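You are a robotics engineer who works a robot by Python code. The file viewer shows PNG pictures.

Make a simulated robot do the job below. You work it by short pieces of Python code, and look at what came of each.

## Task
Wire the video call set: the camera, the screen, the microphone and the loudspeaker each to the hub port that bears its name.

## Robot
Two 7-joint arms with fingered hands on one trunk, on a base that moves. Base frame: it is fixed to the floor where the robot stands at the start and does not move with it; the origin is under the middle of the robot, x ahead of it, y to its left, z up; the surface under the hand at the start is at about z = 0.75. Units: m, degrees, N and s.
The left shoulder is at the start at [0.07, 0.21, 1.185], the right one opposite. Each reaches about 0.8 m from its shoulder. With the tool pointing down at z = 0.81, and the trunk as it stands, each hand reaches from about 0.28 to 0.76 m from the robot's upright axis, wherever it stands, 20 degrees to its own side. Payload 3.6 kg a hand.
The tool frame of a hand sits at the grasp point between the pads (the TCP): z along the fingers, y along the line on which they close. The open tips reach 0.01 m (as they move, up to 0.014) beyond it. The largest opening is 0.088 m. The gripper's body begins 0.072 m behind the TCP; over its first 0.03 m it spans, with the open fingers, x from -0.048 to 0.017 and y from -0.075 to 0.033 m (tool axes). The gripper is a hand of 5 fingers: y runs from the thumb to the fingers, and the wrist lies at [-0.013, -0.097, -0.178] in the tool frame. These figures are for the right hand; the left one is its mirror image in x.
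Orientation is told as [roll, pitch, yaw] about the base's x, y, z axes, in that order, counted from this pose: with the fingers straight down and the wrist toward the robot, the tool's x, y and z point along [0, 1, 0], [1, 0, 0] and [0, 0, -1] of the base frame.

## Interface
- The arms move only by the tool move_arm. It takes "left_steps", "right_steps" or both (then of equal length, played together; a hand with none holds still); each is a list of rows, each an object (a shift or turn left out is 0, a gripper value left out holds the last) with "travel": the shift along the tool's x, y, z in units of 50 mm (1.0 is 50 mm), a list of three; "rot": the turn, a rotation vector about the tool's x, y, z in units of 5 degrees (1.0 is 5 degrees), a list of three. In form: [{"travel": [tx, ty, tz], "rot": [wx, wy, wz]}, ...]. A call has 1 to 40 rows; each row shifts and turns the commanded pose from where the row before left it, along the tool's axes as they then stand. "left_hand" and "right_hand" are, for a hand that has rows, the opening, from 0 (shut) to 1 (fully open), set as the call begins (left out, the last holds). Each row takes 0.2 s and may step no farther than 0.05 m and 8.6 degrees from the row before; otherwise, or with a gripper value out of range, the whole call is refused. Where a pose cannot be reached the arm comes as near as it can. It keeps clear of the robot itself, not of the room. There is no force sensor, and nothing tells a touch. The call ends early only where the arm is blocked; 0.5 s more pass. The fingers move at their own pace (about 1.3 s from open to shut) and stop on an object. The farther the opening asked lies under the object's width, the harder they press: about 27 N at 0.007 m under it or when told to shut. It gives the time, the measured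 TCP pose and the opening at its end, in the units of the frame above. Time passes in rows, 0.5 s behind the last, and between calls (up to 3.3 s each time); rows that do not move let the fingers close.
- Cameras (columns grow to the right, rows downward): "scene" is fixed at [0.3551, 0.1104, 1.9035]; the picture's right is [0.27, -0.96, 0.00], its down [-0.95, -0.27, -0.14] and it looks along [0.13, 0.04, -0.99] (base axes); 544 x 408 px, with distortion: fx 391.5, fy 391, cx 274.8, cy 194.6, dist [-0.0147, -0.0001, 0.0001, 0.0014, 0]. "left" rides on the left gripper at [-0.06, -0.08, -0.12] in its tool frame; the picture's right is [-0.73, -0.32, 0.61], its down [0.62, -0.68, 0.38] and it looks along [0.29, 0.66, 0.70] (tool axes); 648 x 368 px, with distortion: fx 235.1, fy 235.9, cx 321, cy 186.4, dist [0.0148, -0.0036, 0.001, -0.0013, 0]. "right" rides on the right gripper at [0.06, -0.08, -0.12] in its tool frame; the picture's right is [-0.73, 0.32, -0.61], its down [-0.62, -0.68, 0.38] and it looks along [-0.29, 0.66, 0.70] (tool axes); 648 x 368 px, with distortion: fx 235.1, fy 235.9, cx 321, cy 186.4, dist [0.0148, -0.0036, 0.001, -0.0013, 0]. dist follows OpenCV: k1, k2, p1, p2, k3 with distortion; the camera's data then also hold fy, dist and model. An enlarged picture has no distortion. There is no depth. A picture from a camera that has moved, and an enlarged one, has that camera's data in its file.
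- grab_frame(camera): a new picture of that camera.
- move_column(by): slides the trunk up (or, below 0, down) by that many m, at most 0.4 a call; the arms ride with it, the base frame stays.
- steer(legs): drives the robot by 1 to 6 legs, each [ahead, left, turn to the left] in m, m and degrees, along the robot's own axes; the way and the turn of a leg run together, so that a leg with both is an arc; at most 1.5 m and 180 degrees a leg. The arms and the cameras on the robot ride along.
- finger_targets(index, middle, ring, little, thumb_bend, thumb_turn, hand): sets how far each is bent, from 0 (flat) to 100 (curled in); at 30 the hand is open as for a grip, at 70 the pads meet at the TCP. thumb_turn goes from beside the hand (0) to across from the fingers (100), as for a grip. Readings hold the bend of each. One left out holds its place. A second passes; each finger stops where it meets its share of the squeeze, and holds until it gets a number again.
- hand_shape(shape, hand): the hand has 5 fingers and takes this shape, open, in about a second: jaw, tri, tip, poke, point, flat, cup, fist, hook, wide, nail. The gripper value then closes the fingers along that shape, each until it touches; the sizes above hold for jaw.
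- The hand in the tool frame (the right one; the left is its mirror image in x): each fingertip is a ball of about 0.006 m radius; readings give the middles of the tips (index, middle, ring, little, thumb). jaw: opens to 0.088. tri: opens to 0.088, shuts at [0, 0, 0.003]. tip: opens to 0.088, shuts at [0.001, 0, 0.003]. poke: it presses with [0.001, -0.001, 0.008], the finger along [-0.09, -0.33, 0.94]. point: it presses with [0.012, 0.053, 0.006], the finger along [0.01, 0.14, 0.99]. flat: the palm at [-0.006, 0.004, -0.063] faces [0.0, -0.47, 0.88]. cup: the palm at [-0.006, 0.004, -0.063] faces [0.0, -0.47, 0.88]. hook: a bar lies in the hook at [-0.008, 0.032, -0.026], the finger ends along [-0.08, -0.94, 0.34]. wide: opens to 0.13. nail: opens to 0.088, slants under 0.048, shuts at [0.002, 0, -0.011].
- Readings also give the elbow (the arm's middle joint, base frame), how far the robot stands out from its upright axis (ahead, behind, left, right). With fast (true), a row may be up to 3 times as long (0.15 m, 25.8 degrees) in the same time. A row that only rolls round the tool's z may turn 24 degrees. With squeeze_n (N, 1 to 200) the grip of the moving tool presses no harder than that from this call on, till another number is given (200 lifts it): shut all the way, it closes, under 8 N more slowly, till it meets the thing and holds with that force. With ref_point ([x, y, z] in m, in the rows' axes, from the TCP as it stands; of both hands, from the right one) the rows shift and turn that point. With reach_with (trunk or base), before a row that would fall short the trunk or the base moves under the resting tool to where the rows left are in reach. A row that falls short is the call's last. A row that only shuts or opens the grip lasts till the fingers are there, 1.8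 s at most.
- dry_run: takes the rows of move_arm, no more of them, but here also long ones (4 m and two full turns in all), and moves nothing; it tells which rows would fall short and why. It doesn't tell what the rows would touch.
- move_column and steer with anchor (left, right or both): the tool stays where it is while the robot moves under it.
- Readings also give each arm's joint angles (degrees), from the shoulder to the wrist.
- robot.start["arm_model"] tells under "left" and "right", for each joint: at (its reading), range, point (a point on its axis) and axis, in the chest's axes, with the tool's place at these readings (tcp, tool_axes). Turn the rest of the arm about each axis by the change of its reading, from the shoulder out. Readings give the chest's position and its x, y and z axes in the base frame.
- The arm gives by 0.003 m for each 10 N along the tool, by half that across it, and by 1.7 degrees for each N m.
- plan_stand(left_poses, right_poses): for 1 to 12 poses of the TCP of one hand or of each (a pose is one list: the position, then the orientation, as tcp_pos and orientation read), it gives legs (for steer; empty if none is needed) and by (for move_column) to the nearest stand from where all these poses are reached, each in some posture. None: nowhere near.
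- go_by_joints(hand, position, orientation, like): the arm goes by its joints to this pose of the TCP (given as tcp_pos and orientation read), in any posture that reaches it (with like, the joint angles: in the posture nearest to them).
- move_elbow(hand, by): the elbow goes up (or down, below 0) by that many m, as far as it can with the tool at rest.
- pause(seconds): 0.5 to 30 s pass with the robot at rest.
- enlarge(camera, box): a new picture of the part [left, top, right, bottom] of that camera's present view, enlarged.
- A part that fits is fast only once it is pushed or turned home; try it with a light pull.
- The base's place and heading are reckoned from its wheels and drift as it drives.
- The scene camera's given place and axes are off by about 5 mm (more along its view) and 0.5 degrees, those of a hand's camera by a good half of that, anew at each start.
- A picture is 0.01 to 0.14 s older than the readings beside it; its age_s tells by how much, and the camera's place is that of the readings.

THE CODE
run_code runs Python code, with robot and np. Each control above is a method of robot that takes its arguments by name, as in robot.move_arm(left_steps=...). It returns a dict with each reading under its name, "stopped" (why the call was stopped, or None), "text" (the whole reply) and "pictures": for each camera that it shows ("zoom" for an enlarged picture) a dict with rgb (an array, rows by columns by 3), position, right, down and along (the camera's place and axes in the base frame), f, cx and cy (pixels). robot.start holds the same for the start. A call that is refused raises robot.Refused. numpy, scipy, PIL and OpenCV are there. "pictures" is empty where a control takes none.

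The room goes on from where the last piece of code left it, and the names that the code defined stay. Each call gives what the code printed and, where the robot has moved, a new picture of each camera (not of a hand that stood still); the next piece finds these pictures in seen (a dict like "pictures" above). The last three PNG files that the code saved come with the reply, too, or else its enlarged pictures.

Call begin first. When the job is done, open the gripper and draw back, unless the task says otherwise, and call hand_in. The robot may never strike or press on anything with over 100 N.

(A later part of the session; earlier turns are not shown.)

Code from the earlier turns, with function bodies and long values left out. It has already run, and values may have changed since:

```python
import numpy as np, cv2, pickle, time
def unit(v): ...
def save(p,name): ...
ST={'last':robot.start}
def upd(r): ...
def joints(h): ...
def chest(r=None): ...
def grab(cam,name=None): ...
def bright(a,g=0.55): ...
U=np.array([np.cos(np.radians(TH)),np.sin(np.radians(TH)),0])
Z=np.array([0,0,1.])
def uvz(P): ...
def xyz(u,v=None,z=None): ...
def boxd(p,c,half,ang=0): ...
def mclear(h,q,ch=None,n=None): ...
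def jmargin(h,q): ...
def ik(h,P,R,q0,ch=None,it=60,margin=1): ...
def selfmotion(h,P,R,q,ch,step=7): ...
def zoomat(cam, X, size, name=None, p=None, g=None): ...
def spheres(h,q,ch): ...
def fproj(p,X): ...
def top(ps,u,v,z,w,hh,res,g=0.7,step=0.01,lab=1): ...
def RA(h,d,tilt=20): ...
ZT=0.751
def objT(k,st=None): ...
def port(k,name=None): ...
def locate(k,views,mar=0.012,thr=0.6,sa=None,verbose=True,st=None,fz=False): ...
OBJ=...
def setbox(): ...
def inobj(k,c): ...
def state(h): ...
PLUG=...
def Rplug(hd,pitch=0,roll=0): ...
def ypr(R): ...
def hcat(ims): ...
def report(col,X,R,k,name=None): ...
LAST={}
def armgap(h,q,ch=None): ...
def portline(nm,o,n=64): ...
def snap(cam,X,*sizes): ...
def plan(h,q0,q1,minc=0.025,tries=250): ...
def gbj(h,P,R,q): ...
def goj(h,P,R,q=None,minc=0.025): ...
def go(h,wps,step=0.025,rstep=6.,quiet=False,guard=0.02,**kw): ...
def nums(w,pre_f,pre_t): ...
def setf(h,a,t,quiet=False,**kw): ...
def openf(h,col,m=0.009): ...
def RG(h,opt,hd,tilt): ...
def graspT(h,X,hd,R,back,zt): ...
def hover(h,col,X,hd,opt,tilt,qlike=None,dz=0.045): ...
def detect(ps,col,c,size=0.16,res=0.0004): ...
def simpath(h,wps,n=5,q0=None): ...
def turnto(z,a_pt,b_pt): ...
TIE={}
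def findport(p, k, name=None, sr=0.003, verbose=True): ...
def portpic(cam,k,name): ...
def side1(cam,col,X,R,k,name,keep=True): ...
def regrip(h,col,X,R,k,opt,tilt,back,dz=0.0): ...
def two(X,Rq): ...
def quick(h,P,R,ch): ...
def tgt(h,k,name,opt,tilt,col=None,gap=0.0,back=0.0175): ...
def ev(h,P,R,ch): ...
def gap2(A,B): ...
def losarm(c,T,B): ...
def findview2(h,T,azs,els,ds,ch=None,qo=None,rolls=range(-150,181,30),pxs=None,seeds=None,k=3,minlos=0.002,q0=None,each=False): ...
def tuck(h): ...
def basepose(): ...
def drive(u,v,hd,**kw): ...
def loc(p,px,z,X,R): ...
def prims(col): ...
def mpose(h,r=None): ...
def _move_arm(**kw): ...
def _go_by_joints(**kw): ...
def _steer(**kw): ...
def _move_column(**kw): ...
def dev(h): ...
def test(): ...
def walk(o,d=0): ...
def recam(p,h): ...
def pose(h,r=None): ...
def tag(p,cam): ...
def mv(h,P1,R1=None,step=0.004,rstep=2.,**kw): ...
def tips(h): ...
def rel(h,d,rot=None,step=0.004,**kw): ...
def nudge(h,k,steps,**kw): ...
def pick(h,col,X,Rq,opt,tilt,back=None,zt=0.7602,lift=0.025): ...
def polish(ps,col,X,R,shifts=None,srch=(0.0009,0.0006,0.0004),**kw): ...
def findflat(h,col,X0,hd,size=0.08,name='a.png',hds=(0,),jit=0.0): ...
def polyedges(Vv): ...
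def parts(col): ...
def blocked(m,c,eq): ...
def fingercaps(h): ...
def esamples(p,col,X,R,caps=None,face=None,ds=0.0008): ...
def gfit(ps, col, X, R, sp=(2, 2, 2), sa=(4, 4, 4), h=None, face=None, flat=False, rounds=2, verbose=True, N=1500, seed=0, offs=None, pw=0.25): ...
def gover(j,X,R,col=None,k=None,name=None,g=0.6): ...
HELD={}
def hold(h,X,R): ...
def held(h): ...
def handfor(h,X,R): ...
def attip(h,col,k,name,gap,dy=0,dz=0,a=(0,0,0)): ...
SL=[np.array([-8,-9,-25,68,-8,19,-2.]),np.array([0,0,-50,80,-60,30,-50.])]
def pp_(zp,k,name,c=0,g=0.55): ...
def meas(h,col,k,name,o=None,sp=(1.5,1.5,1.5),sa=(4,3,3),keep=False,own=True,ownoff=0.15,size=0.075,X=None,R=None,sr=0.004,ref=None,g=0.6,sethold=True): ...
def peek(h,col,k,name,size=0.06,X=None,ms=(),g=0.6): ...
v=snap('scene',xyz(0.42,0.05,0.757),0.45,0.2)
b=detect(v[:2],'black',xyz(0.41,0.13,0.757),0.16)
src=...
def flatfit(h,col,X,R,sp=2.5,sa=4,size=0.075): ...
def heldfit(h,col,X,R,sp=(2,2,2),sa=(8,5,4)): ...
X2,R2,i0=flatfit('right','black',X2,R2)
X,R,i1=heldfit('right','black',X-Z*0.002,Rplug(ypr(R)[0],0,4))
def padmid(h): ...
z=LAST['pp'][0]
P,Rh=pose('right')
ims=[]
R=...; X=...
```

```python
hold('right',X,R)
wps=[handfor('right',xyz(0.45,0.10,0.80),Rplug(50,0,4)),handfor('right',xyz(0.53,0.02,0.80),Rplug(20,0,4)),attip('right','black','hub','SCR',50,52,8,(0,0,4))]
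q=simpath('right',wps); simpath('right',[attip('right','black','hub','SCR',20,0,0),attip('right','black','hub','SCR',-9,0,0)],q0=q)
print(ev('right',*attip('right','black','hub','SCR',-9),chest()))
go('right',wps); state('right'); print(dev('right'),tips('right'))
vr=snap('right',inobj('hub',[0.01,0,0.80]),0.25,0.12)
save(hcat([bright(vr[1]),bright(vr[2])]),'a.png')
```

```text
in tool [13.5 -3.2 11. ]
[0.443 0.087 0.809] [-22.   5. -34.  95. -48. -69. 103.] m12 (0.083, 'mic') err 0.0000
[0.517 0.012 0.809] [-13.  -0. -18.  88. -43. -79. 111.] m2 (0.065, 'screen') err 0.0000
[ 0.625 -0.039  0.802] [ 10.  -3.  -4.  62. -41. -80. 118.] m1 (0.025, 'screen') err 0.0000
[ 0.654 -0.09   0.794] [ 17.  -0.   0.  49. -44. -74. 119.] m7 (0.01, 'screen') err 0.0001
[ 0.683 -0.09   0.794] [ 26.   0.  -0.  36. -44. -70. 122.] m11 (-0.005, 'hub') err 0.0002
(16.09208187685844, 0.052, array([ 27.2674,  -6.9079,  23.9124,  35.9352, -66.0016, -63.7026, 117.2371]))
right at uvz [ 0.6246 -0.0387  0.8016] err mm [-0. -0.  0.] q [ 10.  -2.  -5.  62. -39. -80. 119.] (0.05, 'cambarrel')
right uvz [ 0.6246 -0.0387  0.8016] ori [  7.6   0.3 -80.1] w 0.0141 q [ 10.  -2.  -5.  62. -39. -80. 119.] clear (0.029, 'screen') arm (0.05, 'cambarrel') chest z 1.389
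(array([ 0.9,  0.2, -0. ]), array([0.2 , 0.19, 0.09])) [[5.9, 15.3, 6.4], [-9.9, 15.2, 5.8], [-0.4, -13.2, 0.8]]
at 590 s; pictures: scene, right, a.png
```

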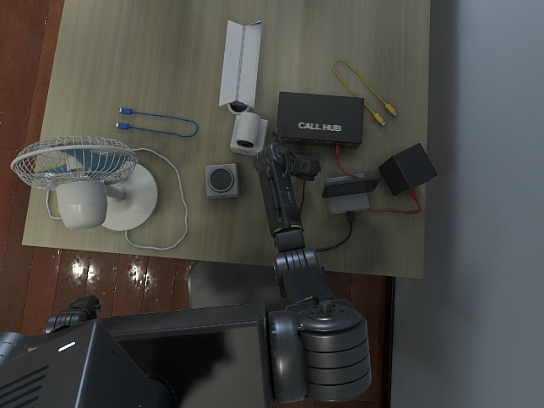

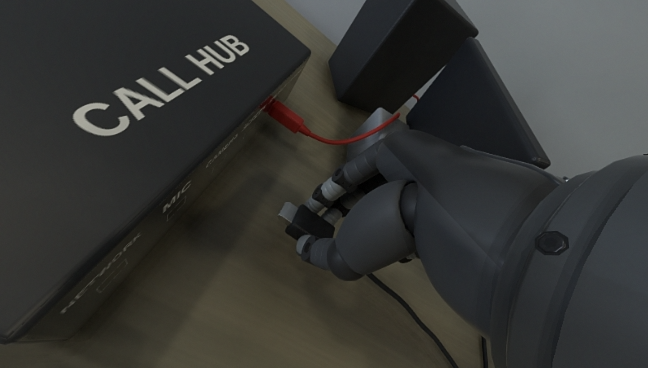

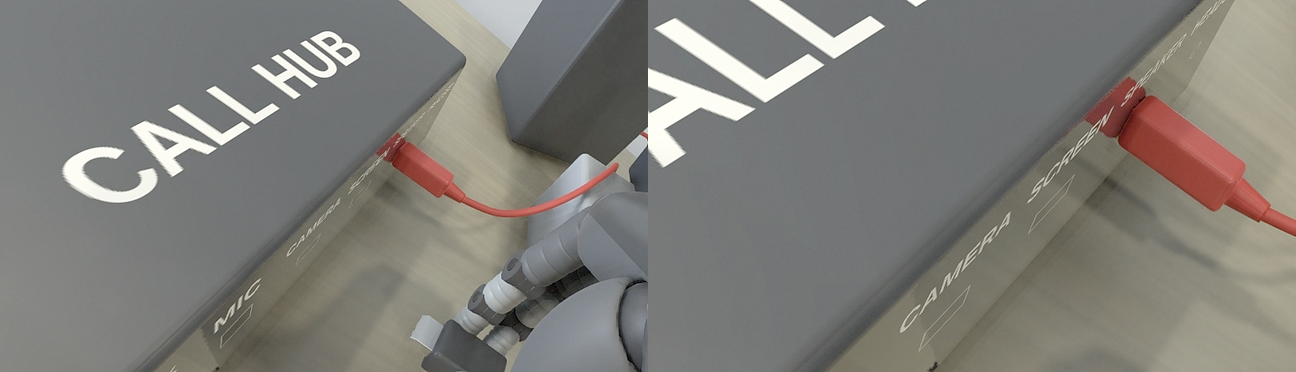

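```python
src='''
def reposture(h,qt=None,P=None,R=None,dq=12):
    # walk along the self-motion toward the best posture (or toward qt), tool at rest
    if P is None: P,R=pose(h)
    ch=chest(); q0=ik(h,P,R,joints(h),ch)[0]; Q=selfmotion(h,P,R,q0,ch,step=6)
    if qt is None: qt=max(Q,key=lambda q:min(jmargin(h,q)/18,mclear(h,q,ch,9)[0]/0.05,armgap(h,q,ch)/0.04)-np.linalg.norm(q-q0)/1000)
    n=int(np.ceil(np.abs(qt-q0).max()/dq))
    for t in np.linspace(0,1,n+1)[1:]:
        q=ik(h,P,R,q0+(qt-q0)*t,ch)[0]; gbj(h,P,R,q)
    print(h,'posture',joints(h).round(0),'wanted',qt.round(0),dev(h))
'''
open('lib32.py','w').write(src); exec(src)
locate('hub',[vr],mar=0.006)
reposture('right'); print(tips('right'))
vr=snap('right',inobj('hub',[0.01,0,0.80]),0.25,0.12); zt_=zoomat('right',inobj('hub',[0.04,0,0.816]),0.14)
st=locate('hub',[vr[:2]+[zt_,vr[2]]],mar=0.006,fz=True)
st=locate('hub',[vr[:2]+[zt_,vr[2]]],mar=0.006)
ims=[]
for nm in('SCR','CAM','MIC'):
    zp=zoomat('right',port('hub',nm),0.045); c,s=findport(zp,'hub',nm,0.003); print(uvz(c)*1000); ims.append(pp_(zp,'hub',nm,c)[:,110:540])
save(hcat(ims),'a.png')
```

```text
hub [ 0.6994 -0.0702 -0.3768] moved mm [ 1.1 -2.2] deg -0.28 dz 0.0 NET/0:0.76,0.4 MIC/0:0.82,0.3 CAM/0:0.75,0.1 SCR/0:0.74,0.1 HEA/0:0.70,0.5 t1/0:0.99,0.1 t2/0:0.99,0.1 t3/0:0.99,0.3 t4/0:0.98,0.4
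right posture [ 10.  -3.  -4.  62. -40. -80. 118.] wanted [ 11. -14.  14.  61. -57. -72. 111.] (array([1.1, 0.2, 0.2]), array([0.11, 0.3 , 0.09]))
[[5.9, 15.3, 6.4], [-9.9, 15.2, 5.8], [-0.4, -13.2, 0.8]]
hub [ 0.6991 -0.0697 -0.4178] moved mm [ 0.8 -1.7] deg -0.32 dz 0.4 NET/0:0.82,0.1 MIC/0:0.83,0.1 CAM/0:0.77,0.1 SCR/0:0.75,0.1 HEA/0:0.79,0.2 t1/0:0.99,0.2 t2/0:0.99,0.2 t3/0:0.98,0.1 t4/0:0.99,0.1
hub [ 0.6992 -0.07   -0.4325] moved mm [ 0.9 -2. ] deg -0.33 dz 0.0 NET/0:0.81,0.3 MIC/0:0.82,0.2 CAM/0:0.75,0.1 SCR/0:0.74,0.0 HEA/0:0.78,0.3 t1/0:0.99,0.1 t2/0:0.99,0.1 t3/0:0.98,0.2 t4/0:0.99,0.3
port hub SCR right off mm [-0.11  1.62] score 0.32
[ 0.3709 -1.1358  1.1057]
port hub CAM right off mm [-0.08  1.86] score 0.32
[ 0.5678 -1.449   1.0296]
port hub MIC right off mm [0.05 1.94] score 0.40
[ 0.8707 -1.5692  0.7357]
at 591 s; pictures: scene, a.png
```

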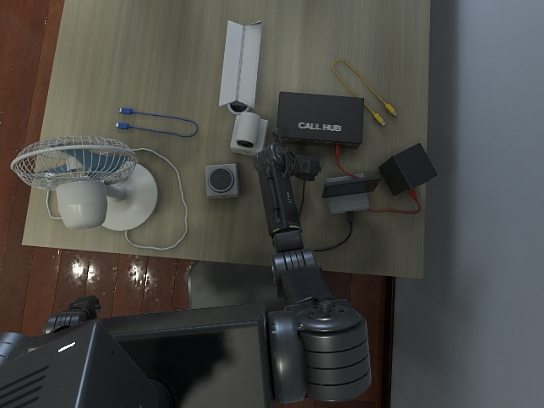

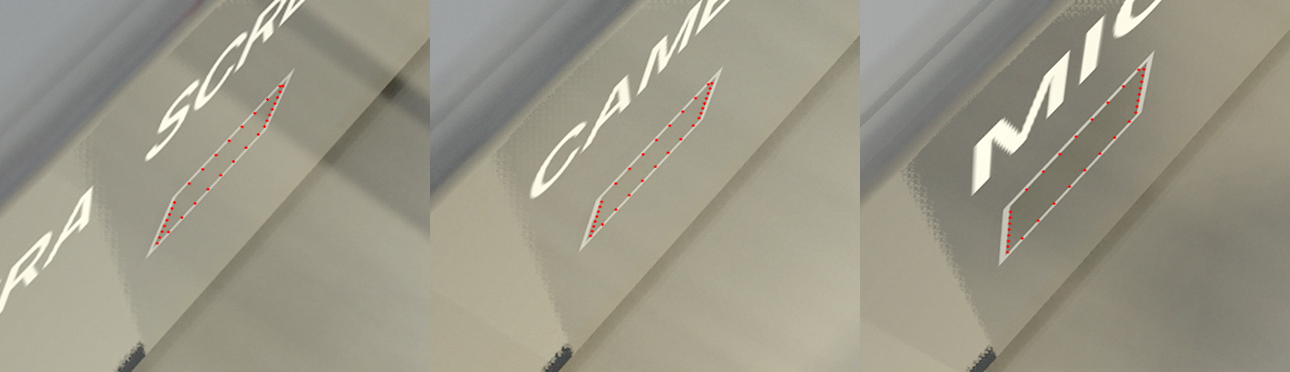

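```python
OBJ['hub']=np.array([0.6991,-0.0698,-0.4]); setbox()
P,Rh=pose('right'); X,R=held('right'); X=X+Rh[:,1]*(padmid('right')-HELD['right'][0][1]-0.0003)
X,R,i1=heldfit('right','black',X,R,(2.5,0.5,2.5),(6,5,4)); save(hcat([i1,bright(LAST['pp'][0],0.6)]),'a.png')
q=simpath('right',[attip('right','black','hub','SCR',18,30,0,(0,0,3)),attip('right','black','hub','SCR',14,0,0),attip('right','black','hub','SCR',2,0,0)]); simpath('right',[attip('right','black','hub','SCR',-9,0,0)],q0=q)
VV=findview2('left',port('hub','SCR')-U*0.004,[120,127,134],[10,16,24],[0.3,0.36,0.42],None,q,k=8,each=True,seeds=SL[1:],q0=SL[0])
```

```text
gfit 190 [231] [ 0.6405 -0.0408  0.7935] [-3.  -0.7 12.2] moved [ 1.1 -1.   1.1] [ 8.2  0.3 -3. ] offs 
in tool [14.8  1.8 10.1]
[ 0.656 -0.057  0.792] [ 21.  -2.  -7.  40. -48. -76. 127.] m5 (0.014, 'cambarrel') err 0.0000
[ 0.66  -0.087  0.792] [ 22.  -0.  -7.  37. -49. -74. 128.] m7 (0.016, 'cambarrel') err 0.0001
[ 0.672 -0.087  0.792] [ 27.  -0.  -8.  30. -49. -72. 130.] m9 (0.008, 'hub') err 0.0002
[ 0.683 -0.087  0.792] [ 34.  -1.  -8.  17. -50. -68. 134.] m13 (-0.003, 'hub') err 0.0001
1.16 (134, 16, 0.42, 30, (532, 150)) tcp [0.568 0.196 0.878] [ -7.   6. -32.  70.  -5.  25.  10.] (0.042, 'mic') gap 0.106
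1.15 (134, 24, 0.42, 30, (532, 150)) tcp [0.579 0.185 0.918] [ -8.   7. -33.  87.  -6.   3.   8.] (0.048, 'fanhead') gap 0.082
1.14 (134, 10, 0.42, 60, (532, 150)) tcp [0.555 0.183 0.899] [ -5.   3. -30.  62. -17.  47.  -8.] (0.056, 'mic') gap 0.096
1.11 (127, 16, 0.42, 90, (422, 80)) tcp [0.579 0.156 0.948] [ -5.   9. -39.  85. -41.  16. -34.] (0.058, 'fanhead') gap 0.052
1.11 (127, 10, 0.42, 90, (422, 80)) tcp [0.569 0.168 0.919] [ -8.   3. -30.  73. -39.  33. -42.] (0.053, 'mic') gap 0.072
1.04 (120, 16, 0.42, 150, (430, 150)) tcp [0.515 0.107 0.914] [  0.  13. -46.  76. -71.  34. -68.] (0.042, 'fanmotor') gap 0.059
1.01 (127, 24, 0.42, -120, (422, 80)) tcp [0.447 0.091 0.866] [ -9.   1. -27.  73.  73. -48.  41.] (0.054, 'mic') gap 0.118
0.96 (120, 24, 0.36, -150, (422, 80)) tcp [0.5   0.049 0.888] [   7.    1.  -45.   56.  -79.   44. -123.] (0.044, 'mic') gap 0.058
at 591 s; pictures: a.png
```

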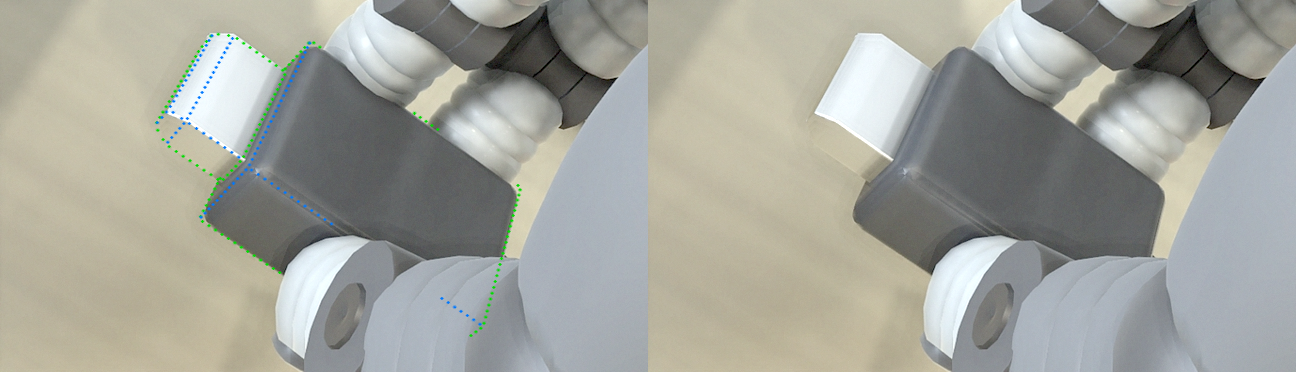

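```python
P,Rh=pose('right'); Rg=RA('right',0,7)
Pn=xyz(0.645,-0.036,0.79)
go('right',[(Pn,Rg)],step=0.01,quiet=True); mv('right',np.r_[Pn[:2],0.7645],Rg,0.004); print(dev('right'))
Xh,Rhh=held('right')
openf('right','black',0.004); rel('right',Z*0.002)
X2,R2,i0=flatfit('right','black',Xh,Rhh,3,6); save(hcat([i0,bright(LAST['pp'][0],0.6)]),'a.png'); state('right')
```

```text
(array([-0.8,  0.1, -0.1]), array([ 0. , -0.1,  0.1]))
right rel [0. 0. 2.] -> [ 0.645  -0.036   0.7665] dev (array([ 1.1, -0.5, -0.7]), array([ 0. , -0. ,  0.1]))
gfit 299 [280] [ 0.66   -0.0347  0.7565] [ 2. -0. -0.] moved [-0.9  3.   0. ] [-0.   0.   3.7] offs 
right uvz [ 0.645  -0.036   0.7665] ori [  7.    0.  -78.8] w 0.0271 q [ 20.  -1. -11.  40. -36. -72. 127.] clear (0.007, 'table') arm (0.016, 'cambarrel') chest z 1.389
at 596 s; pictures: scene, right, a.png
```

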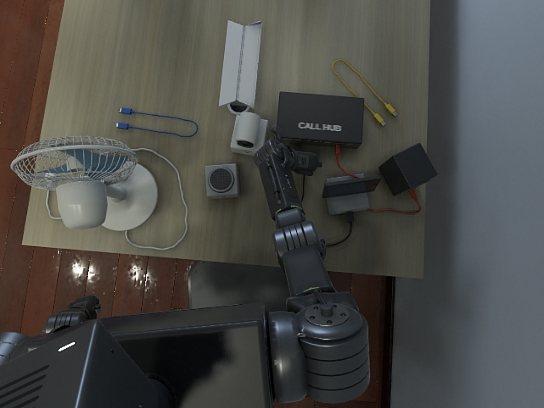

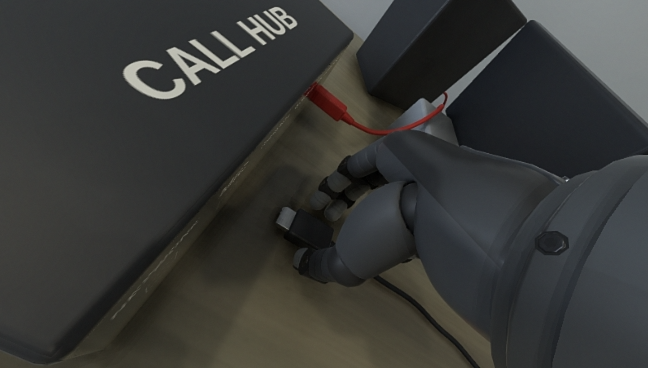

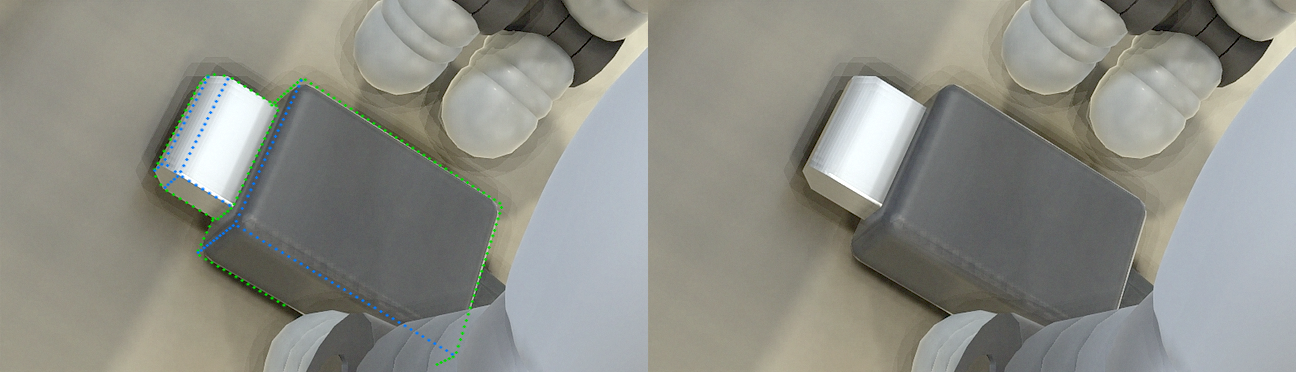

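```python
src='''
def firm(h,col,yo=0.0025): return setf(h,*nums(PLUG[col]['w'],0.007+yo,0.0033-yo))
def pick(h,col,X,Rq,opt,tilt,back=None,zt=0.7606,lift=0.025,yo=0.0025,approach=True):
    hd=ypr(Rq)[0]; R=RG(h,opt,hd,tilt); back=back or (0.0195 if opt=='C' else 0.0165); P=graspT(h,X,hd,R,back,zt)+R[:,1]*yo
    if approach: go(h,[(P+Z*0.02,R)],step=0.012,quiet=True)
    go(h,[(P+Z*0.005,R)],step=0.008,quiet=True); mv(h,P,R,0.002); print('down',dev(h),tips(h))
    w=PLUG[col]['w']; setf(h,*nums(w,yo,-yo)); firm(h,col,yo); print(dev(h))
    rel(h,Z*lift,step=0.005); print(tips(h))
    P,Rh=pose(h); X=X+Z*(lift-0.002); X=X+Rh[:,1]*(padmid(h)-0.0003-(X-P)@Rh[:,1])
    return X,Rq
'''
open('lib33.py','w').write(src); exec(src)
X,R=pick('right','black',X2,Rplug(1),'A',7,approach=False,lift=0.028)
X,R,i1=heldfit('right','black',X,R,(2,0.5,2),(6,4,4)); save(hcat([i1,bright(LAST['pp'][0],0.6)]),'a.png')
```

```text
down (array([0. , 0.7, 0.3]), array([-0. ,  0.2,  0. ])) [[4.8, 21.3, 3.9], [-9.3, 21.5, 3.1], [-2.0, -20.9, 2.2]]
fing 61.9 59.9 [60.0, 63.0, 100.0, 100.0, 60.0, 100.0] [[4.9, 16.0, 3.8], [-8.8, 12.5, 4.5], [-1.2, -18.3, 2.8]]
fing 68.0 62.7 [63.0, 66.0, 100.0, 100.0, 58.0, 100.0] [[5.7, 12.0, 4.2], [-10.2, 9.7, 5.2], [-0.3, -17.9, 2.2]]
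(array([0.1, 0.2, 2. ]), array([-0. ,  0. ,  0.1]))
right rel [ 0.  0. 28.] -> [ 0.6432 -0.0375  0.7886] dev (array([ 1.5,  0.6, -1.3]), array([0.1, 0. , 0. ]))
[[5.7, 12.0, 4.2], [-9.9, 10.3, 5.0], [-1.3, -18.6, 1.0]]
gfit 246 [252] [ 0.6606 -0.0341  0.7822] [-2.2 -0.7 13.1] moved [ 0.5 -0.9 -0.3] [13.1  0.4 -3.2] offs 
in tool [16.5 -3.1  8.4]
at 602 s; pictures: scene, right, a.png
```

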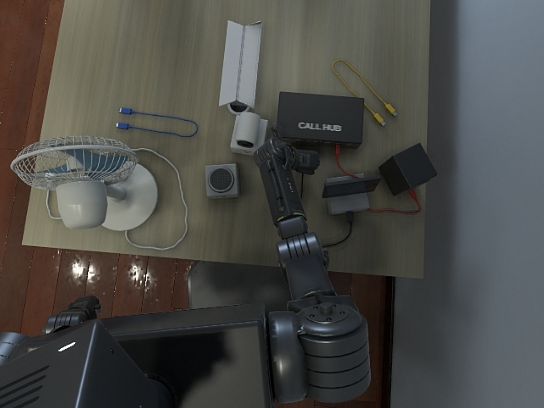

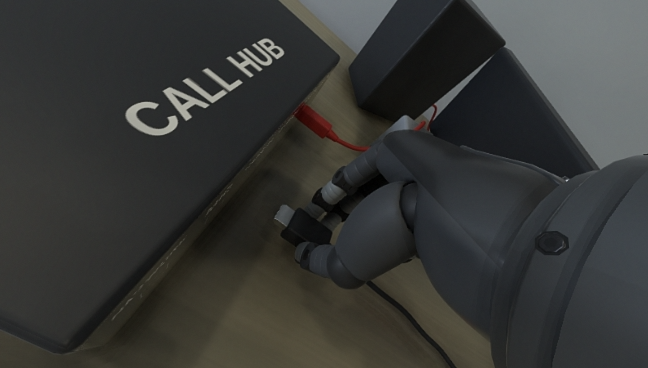

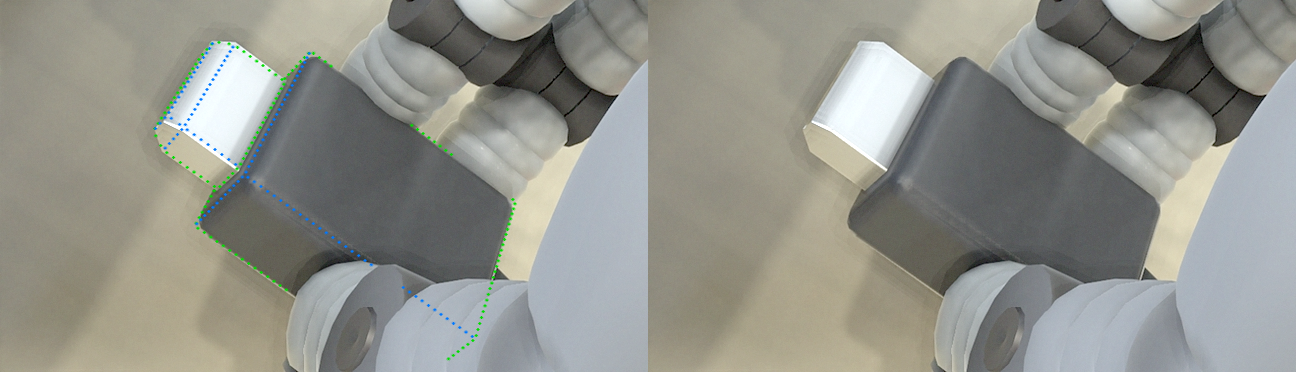

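```python
c0,C0=chest()
for dz in (0,-0.02,-0.04,-0.07):
  for du in (0,0.02):
    ch=(c0+Z*dz+U*du,C0); s=''
    for gap in (15,-12):
        P,Rh=attip('right','black','hub','SCR',gap); q,e,_=ik('right',P,Rh,joints('right'),ch); b=ev('right',P,Rh,ch)
        s+=' | %s e%.3f %s best %s'%(q.round(0),e,mclear('right',q,ch,9),round(b[0]) if b else None)
    print(dz,du,s)
```

```text
0 0  | [ 22.   2. -14.  37. -43. -76. 128.] e0.000 (0.026, 'cambarrel') best 14 | [ 36.  -0. -15.  11. -45. -67. 136.] e0.002 (0.024, 'cambarrel') best None
0 0.02  | [ 16.   3. -14.  46. -43. -79. 126.] e0.000 (0.027, 'cambarrel') best 13 | [ 25.   2. -14.  33. -43. -75. 129.] e0.000 (0.023, 'cambarrel') best 15
-0.02 0  | [ 18.   2. -11.  48. -45. -80. 122.] e0.000 (0.026, 'cambarrel') best 12 | [ 26.   2. -14.  35. -43. -77. 126.] e0.000 (0.023, 'cambarrel') best 14
-0.02 0.02  | [ 13.  -0.  -6.  55. -50. -80. 119.] e0.000 (0.026, 'cambarrel') best 11 | [ 20.   3. -14.  45. -43. -80. 124.] e0.000 (0.023, 'cambarrel') best 13
-0.04 0  | [ 15.  -2.  -1.  56. -54. -80. 115.] e0.000 (0.026, 'cambarrel') best 10 | [ 22.   1.  -9.  46. -46. -80. 119.] e0.000 (0.023, 'cambarrel') best 12
-0.04 0.02  | [ 11.  -4.   2.  62. -57. -79. 112.] e0.000 (0.026, 'cambarrel') best 9 | [ 17.  -1.  -2.  54. -52. -80. 116.] e0.000 (0.023, 'cambarrel') best 11
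-0.07 0  | [ 13.  -7.   7.  66. -60. -80. 106.] e0.000 (0.026, 'cambarrel') best 8 | [ 19.  -6.   6.  57. -59. -79. 108.] e0.000 (0.023, 'cambarrel') best 8
-0.07 0.02  | [  9.  -8.   7.  71. -61. -80. 105.] e0.000 (0.026, 'cambarrel') best 6 | [ 14.  -7.   7.  64. -60. -80. 106.] e0.000 (0.023, 'cambarrel') best 9
at 602 s; pictures: none, as the robot has not moved
```

```python
rel('right',Z*0.02,step=0.01); P,Rh=pose('right')
upd(robot.move_column(by=-0.018)); gbj('right',P-Z*0.016,Rh,joints('right')); print(dev('right'),tips('right'))
go('right',[attip('right','black','hub','SCR',20,15,2,(0,0,6)),attip('right','black','hub','SCR',14,0,0,(0,0,2))],step=0.01,rstep=3); state('right')
q=ik('right',*attip('right','black','hub','SCR',-5),joints('right'))[0]
VV=findview2('left',port('hub','SCR')-U*0.004,[124,130,136],[12,18],[0.33,0.38,0.42],None,q,k=6,each=True,seeds=SL[1:],q0=SL[0])
```

```text
right rel [ 0.  0. 20.] -> [ 0.6432 -0.0375  0.8086] dev (array([ 1.1, -1.2, -0.4]), array([0.1, 0. , 0. ]))
(array([ 1.2, -0. , -0.7]), array([ 0.1, -0.1, -0. ])) [[5.7, 12.0, 4.2], [-9.9, 10.3, 5.0], [-1.3, -18.6, 1.0]]
right at uvz [ 0.6587 -0.0922  0.7913] err mm [ 0. -0.  0.] q [ 17.   2.  -8.  50. -45. -78. 120.] (0.035, 'cambarrel')
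right uvz [ 0.6587 -0.0922  0.7913] ori [  7.1 -11.1 -76. ] w 0.0142 q [ 17.   2.  -8.  50. -45. -78. 120.] clear (0.022, 'hub') arm (0.035, 'cambarrel') chest z 1.372
1.16 (136, 18, 0.42, 30, (532, 150)) tcp [0.561 0.189 0.888] [-12.   5. -30.  82.  -6.  16.   7.] (0.052, 'mic') gap 0.104
1.16 (136, 12, 0.38, 60, (532, 150)) tcp [0.577 0.147 0.9  ] [ -5.  -1. -31.  66. -17.  38. -11.] (0.057, 'mic') gap 0.059
1.14 (130, 12, 0.42, 60, (422, 80)) tcp [0.58  0.186 0.891] [ -6.   9. -36.  82. -27.  12. -18.] (0.053, 'mic') gap 0.089
1.12 (130, 18, 0.42, 60, (422, 80)) tcp [0.588 0.176 0.92 ] [ -1.  14. -46.  92. -25.  -5. -15.] (0.046, 'fanmotor') gap 0.068
1.11 (124, 12, 0.42, 90, (422, 80)) tcp [0.586 0.171 0.929] [ -4.  10. -36.  80. -40.  25. -34.] (0.042, 'fanmotor') gap 0.071
1.04 (124, 18, 0.42, 150, (430, 150)) tcp [0.504 0.09  0.923] [  2.  18. -57.  87. -78.  18. -53.] (0.052, 'fanmotor') gap 0.051
at 608 s; pictures: scene, right, left
```

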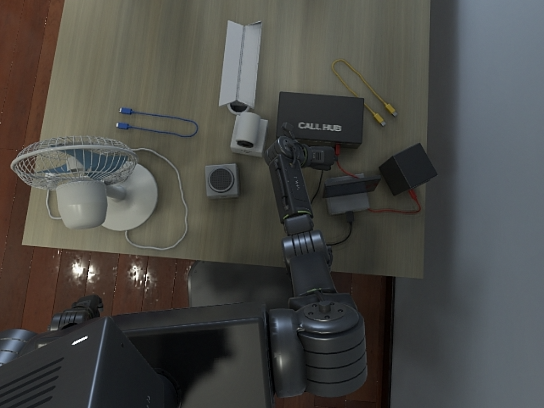

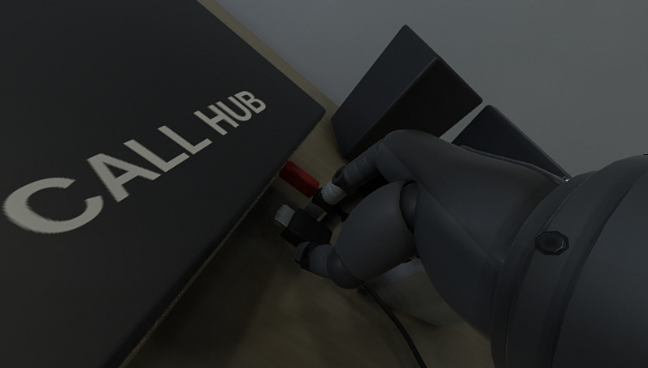

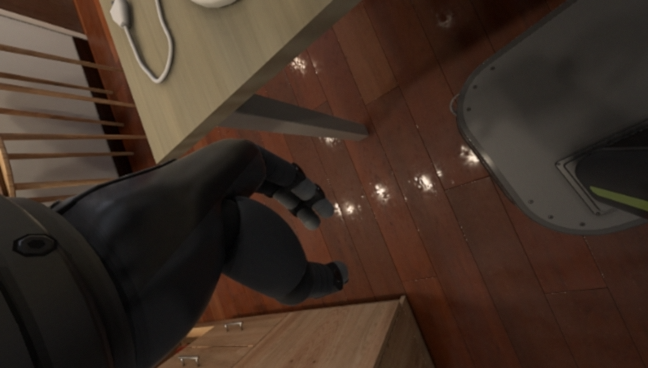

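```python
src='''
def qclear(h,q,ch=None):
    ch=ch or chest(); c=mclear(h,q,ch); g=armgap(h,q,ch)
    S=spheres(h,q,ch)[6:]; B=(S[:,:3]-ch[0])@ch[1]
    body=float((np.minimum(boxd(B,(-0.02,0,0.0),(0.11,0.15,0.16)),boxd(B,(-0.05,0,-0.6),(0.07,0.08,0.5)))-S[:,3]).min())
    return min(c,(round(g,3),'arm'),(round(max(body,0.026) if body>-0.0 else body,3),'body'))
'''
open('lib34.py','w').write(src); exec(src)
VH=VV[2]; print(qclear('left',VH[2]),plan('left',joints('left'),VH[2]))
goj('left',*VH)
X,R=meas('right','black','hub','SCR',sa=(5,3,3),sr=0.005,size=0.08,g=0.5)
```

```text
(0.053, 'mic') ([array([-25.0693,  11.7107, -33.7759, 106.4709,   4.8831, -28.4673,  10.1521]), array([ -5.9611,   8.9928, -36.4963,  81.7192, -27.4002,  12.489 , -18.2866])], (0.032, 'mic'))
left goj legs 2 (0.032, 'mic') uvz [0.5801 0.1859 0.8909] q [ -6.   9. -36.  82. -27.  12. -18.] dq 1 (0.054, 'mic')
port hub SCR left off mm [0.34 0.15] score 0.40
gfit 287 [31, 235] [ 0.6757 -0.0906  0.7836] [ 0.1 -0.1 -1.1] moved [-0.3 -1.1 -0.9] [-3.1  0.1  0.5] offs [ 0.   0.  -0.2  0.1]
TIP (in,left,up) mm [-14.31  -0.95  -0.91] FRONT [-23.21  -1.02  -0.9 ] ypr [ 0.5 -0.1 -1.1]
in tool [16.  -2.3  9.4]
at 611 s; pictures: scene, left, a.png
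```

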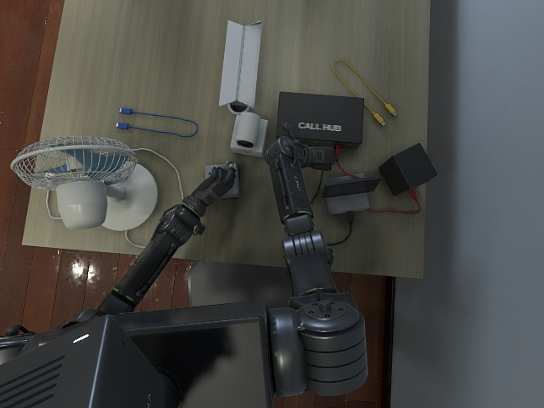

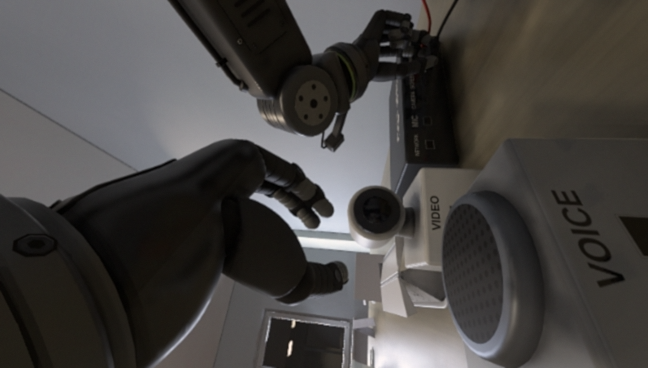

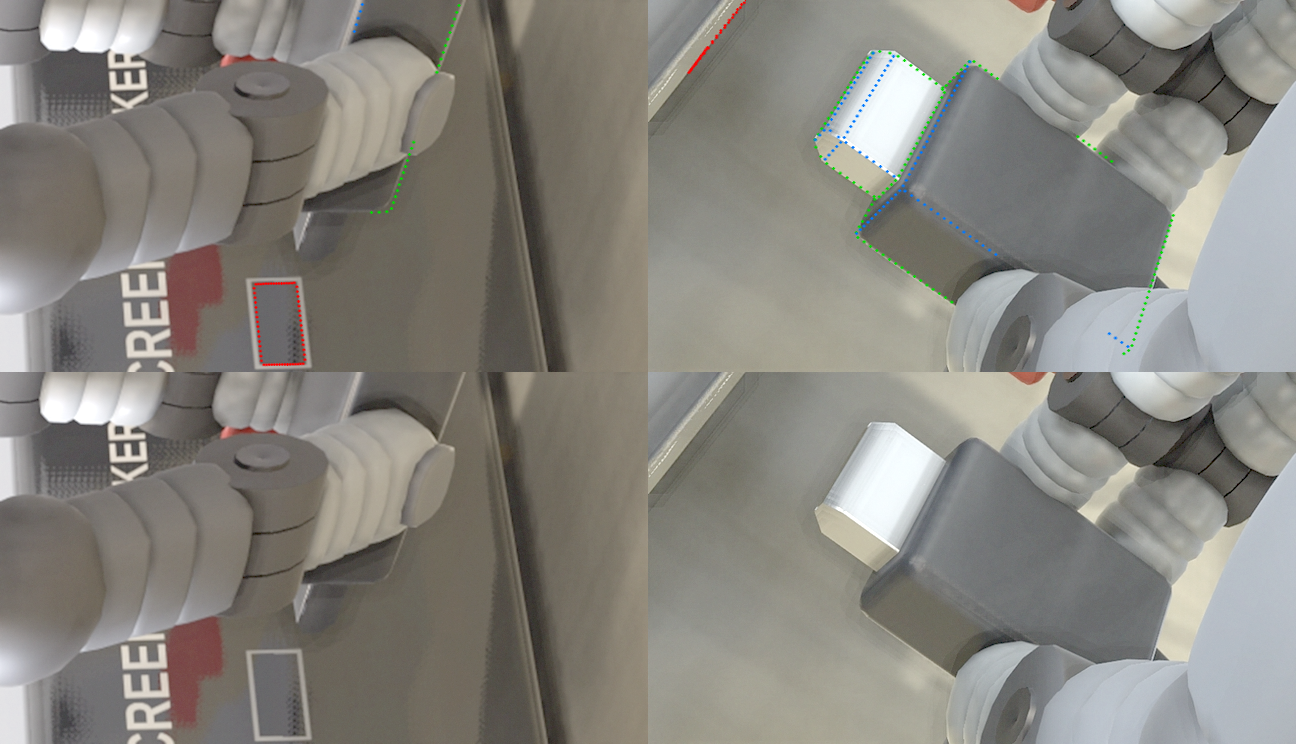

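```python
s_=open('lib28.py').read().replace("if caps is not None:","if caps is not None and not(k==1 and m[0]>0.003):").replace("<caps[:,3]+0.0005).any()","<caps[:,3]-0.0003).any()")
open('lib28.py','w').write(s_); exec(s_)
go('right',[attip('right','black','hub','SCR',8,0,0,(0,0,0))],step=0.004,rstep=2)
X,R=meas('right','black','hub','SCR',sp=(1,1,1),sa=(3,2,2),keep=True,size=0.06,g=0.5); print(tips('right'))
```

```text
right at uvz [ 0.665  -0.0913  0.7921] err mm [ 0. -0.  0.] q [ 18.   2.  -8.  50. -44. -78. 120.] (0.038, 'cambarrel')
gfit 308 [78, 245] [ 0.6821 -0.0895  0.7847] [-0.8  0.5  0.2] moved [0.  0.1 0.2] [ 0.2 -0.5 -0.4] offs [ 0.   0.  -0.1  0.1]
TIP (in,left,up) mm [-7.95  0.04  0.24] FRONT [-16.85   0.11   0.16] ypr [-0.4  0.5  0.2]
in tool [16.1 -2.4  9.3]
[[5.7, 12.0, 4.2], [-9.9, 10.3, 5.0], [-0.9, -17.0, 1.1]]
at 612 s; pictures: scene, right, a.png
```

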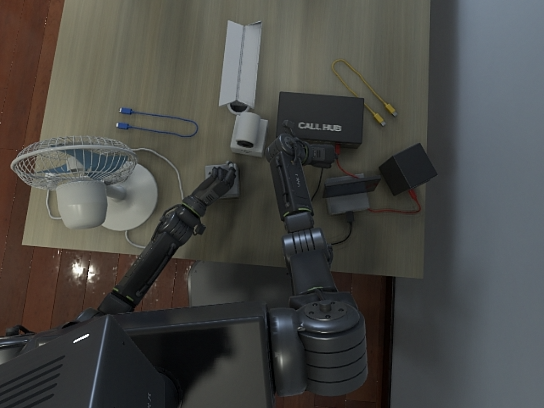

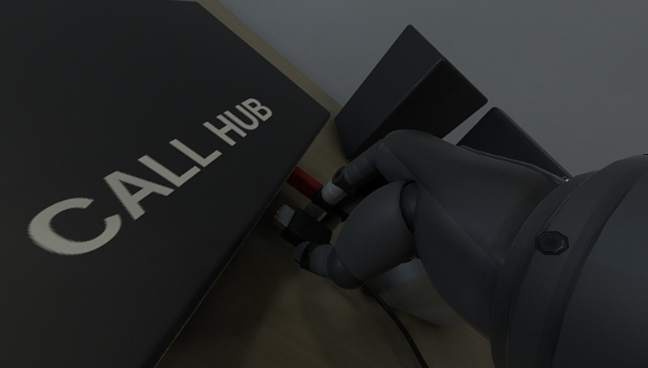

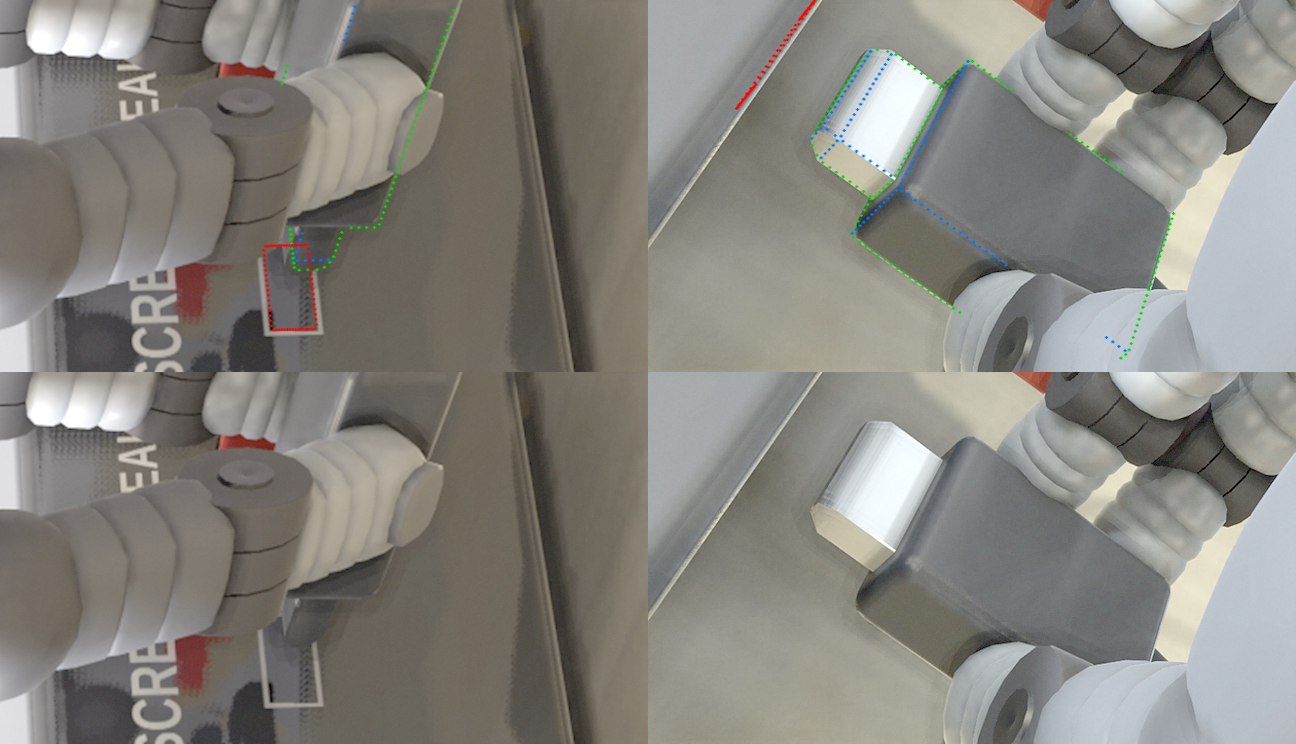

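```python
def mag(p,X,R,col,k,name,C=None,half=(100,80),s=3.2,g=0.7,parts_=(0,1),draw=True):
    c=fproj(p,X+R[:,0]*0.004 if C is None else C); x0,y0=int(c[0]-half[0]),int(c[1]-half[1])
    Mx=np.array([[s,0,-x0*s],[0,s,-y0*s]],float); im=cv2.warpAffine(np.asarray(p['rgb']).astype(np.uint8),Mx,(int(2*half[0]*s),int(2*half[1]*s)),flags=cv2.INTER_CUBIC)
    a=im.astype(float); lo,hi=np.percentile(a[a.sum(2)>0],[0.3,99.5]); im=np.ascontiguousarray((np.clip((a-lo*0.7)/(hi-lo*0.7),0,1)**g*255).astype(np.uint8))
    if not draw: return im
    O,Ro=objT(k); S=esamples(p,col,X,R,None,(port(k,name),Ro[:,0]),0.0007); S=S[np.isin(S[:,6],parts_)]; L=portline(name or k.upper(),0.0)
    for q in fproj(p,X+S[:,:3]@R.T): cv2.circle(im,(int((q[0]-x0)*s*8),int((q[1]-y0)*s*8)),9,(0,230,0),-1,cv2.LINE_AA,3)
    for q in fproj(p,port(k,name)+L[:,:1]*Ro[:,1]+L[:,1:]*Z): cv2.circle(im,(int((q[0]-x0)*s*8),int((q[1]-y0)*s*8)),8,(255,0,0),-1,cv2.LINE_AA,3)
    return im
zs=[dict(zoomat('left',X+R[:,0]*0.002,0.06),**TIE['left']) for i in range(4)]
za=dict(zs[0]); za['rgb']=np.mean([np.asarray(z_['rgb']).astype(float) for z_ in zs],0).round().astype(np.uint8)
save(hcat([mag(za,X,R,'black','hub','SCR'),mag(za,X,R,'black','hub','SCR',draw=False)]),'a.png')
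```

```text
at 612 s; pictures: a.png
```

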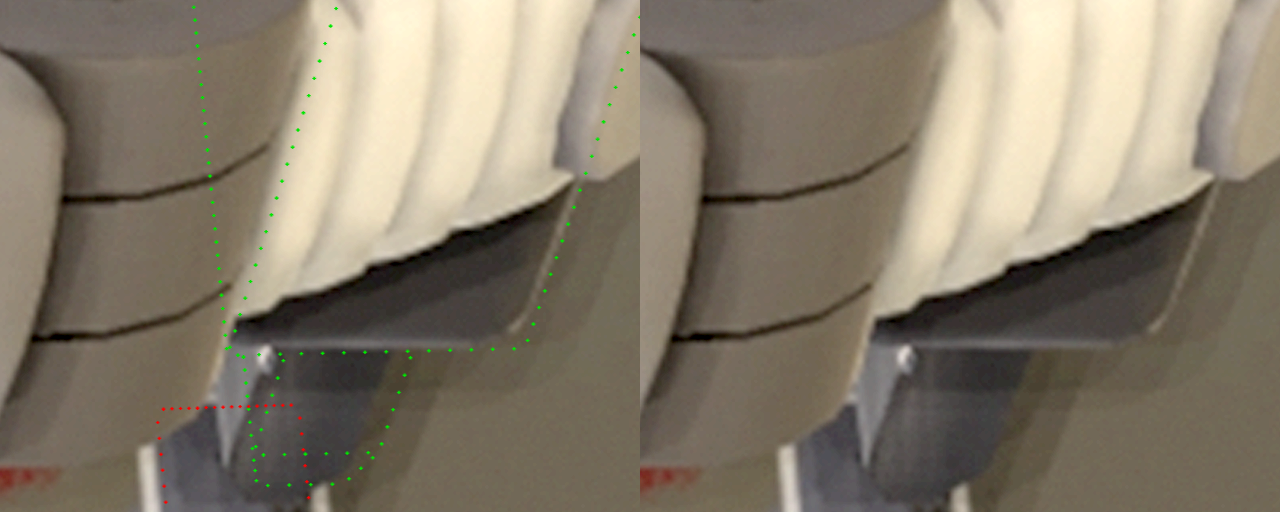

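```python
src='''
def parts(col):
    d=PLUG[col]; BL=d.get('BL',0.03); c=d.get('c',0.0008); r=d.get('r',0.0015)
    rect=lambda x,w,h:np.array([[x,y,z] for y in(-w/2,w/2) for z in(-h/2,h/2)])
    body=np.r_[rect(-r,d['w']-2*r,d['h']-2*r),rect(-BL+r,d['w']-2*r,d['h']-2*r)]
    tip=np.r_[rect(0,d['tw'],d['th']),rect(d['L']-0.002,d['tw'],d['th']),rect(d['L'],d['tw']-2*c,d['th']-2*c)]
    E,eq=polyedges(body); eq=eq.copy(); eq[:,3]-=r*0.8
    return [(E,eq,r),(*polyedges(tip),0.)]
def esamples(p,col,X,R,caps=None,face=None,ds=0.0008):
    c=R.T@(p['position']-X); PT=parts(col); S=[]; H,W=p['rgb'].shape[:2]
    for k,(E,eq,r) in enumerate(PT):
        for a,b,e0,e1 in E:
            v0=e0[:3]@c+e0[3]>0; v1=e1[:3]@c+e1[3]>0
            if not(v0 or v1): continue
            sil=v0!=v1; n=int(max(1,np.linalg.norm(b-a)/ds)); wt=(1.0 if sil else 0.45)*(1.6 if k else 1)
            if k==1 and abs(a[0])<1e-6 and abs(b[0])<1e-6: wt=1.0
            if k==0 and not sil: wt=0.2
            for t in (np.arange(n)+0.5)/n:
                m=a*(1-t)+b*t
                if r:
                    nb=unit(e0[:3]+e1[:3]); nn=unit(np.cross(b-a,c-m)) if sil else nb; m=m+r*nn*np.sign(nn@nb)
                if blocked(m,c,PT[1-k][1]): continue
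                Wm=X+R@m; uv=fproj(p,Wm)
                if not(6<uv[0]<W-7 and 6<uv[1]<H-7): continue
                if face is not None and (Wm-face[0])@face[1]>-0.0003: continue
                if caps is not None and not(k==1 and m[0]>0.003):
                    d=unit(p['position']-Wm); tt=np.maximum((caps[:,:3]-Wm)@d,0)
                    if (np.linalg.norm(Wm+tt[:,None]*d-caps[:,:3],axis=1)<caps[:,3]-0.0003).any(): continue
                if 'occ' in p and p['occ'](Wm): continue
                tg=fproj(p,X+R@(m+unit(b-a)*0.0005))-uv; tg/=max(np.linalg.norm(tg),1e-9)
                S.append((*m,tg[1],-tg[0],wt*p.get('wt',1),k))
    return np.array(S)
'''
open('lib35.py','w').write(src); exec(src)
PLUG['black'].update(BL=0.030,r=0.0016,L=0.009)
ps=[dict(za,wt=2),LAST['ps'][1]]; O,Ro=objT('hub')
X,R=gfit(ps,'black',X+Ro@np.array([0.0002,0.0005,0.0006]),R,(1,1,1),(3,2,2),h='right',face=(port('hub','SCR'),Ro[:,0]),offs=[0.001,0.15],N=1000); report('black',X,R,'hub','SCR')
save(hcat([mag(za,X,R,'black','hub','SCR'),mag(LAST['pp'][1],X,R,'black','hub','SCR',C=X-R[:,0]*0.008,half=(220,170),s=1.5)]),'a.png')
```

```text
gfit 382 [89, 227] [ 0.6819 -0.0893  0.7853] [ 0.1  2.  -0.6] moved [-0.4 -0.4  0. ] [-0.8 -1.5  1. ] offs [-0.   0.  -0.6  0.2]
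TIP (in,left,up) mm [-8.09  0.32  1.08] FRONT [-17.08   0.23   0.77] ypr [ 0.5  2.  -0.6]
at 612 s; pictures: a.png
```

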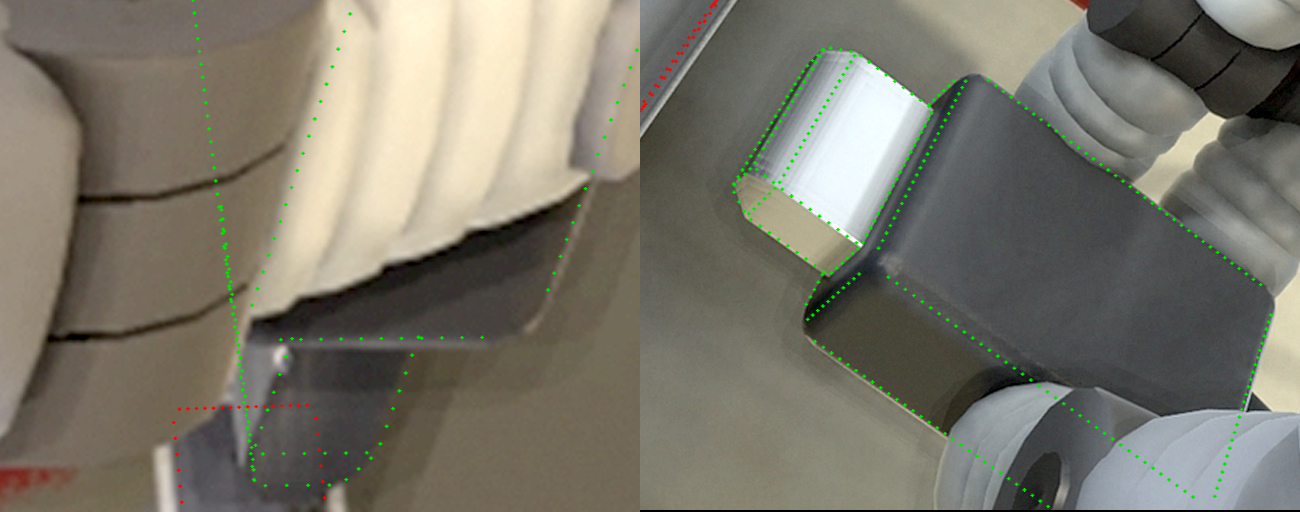

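```python
hold('right',X+Ro@np.array([0.0002,0.0003,0]),Rplug(ypr(R)[0],1.5,-0.4))
def lookp(h,col,k,name,X=None,R=None,size=0.06,n=2,**kw):
    o='left' if h=='right' else 'right'
    if X is None: X,R=held(h)
    g=grab(o); C=port(k,name)-objT(k)[1][:,0]*0.005
    zs=[dict(zoomat(o,C,size,p=g),**TIE[o]) for i in range(n)]; za=dict(zs[0]); za['rgb']=np.mean([np.asarray(z_['rgb']).astype(float) for z_ in zs],0).round().astype(np.uint8); LAST['za']=za
    return np.vstack([mag(za,X,R,col,k,name,C=C,half=(100,72),s=2.6,parts_=(1,),**kw),mag(za,X,R,col,k,name,C=C,half=(100,72),s=2.6,draw=False,**kw)])
mv('right',*attip('right','black','hub','SCR',1.0),step=0.002); a=lookp('right','black','hub','SCR')
nudge('right','hub',[(1,0,0)]*4); b=lookp('right','black','hub','SCR')
save(hcat([a,b]),'a.png')
```

```text
in tool [16.2 -2.7  8.6]
nudge [4 0 0] lag [-1.7 -1.5  0.8] [-0.   0.1  0. ] [[5.7, 12.0, 4.2], [-10.4, 10.9, 5.1], [-0.9, -17.0, 1.1]]
at 614 s; pictures: scene, right, a.png
```

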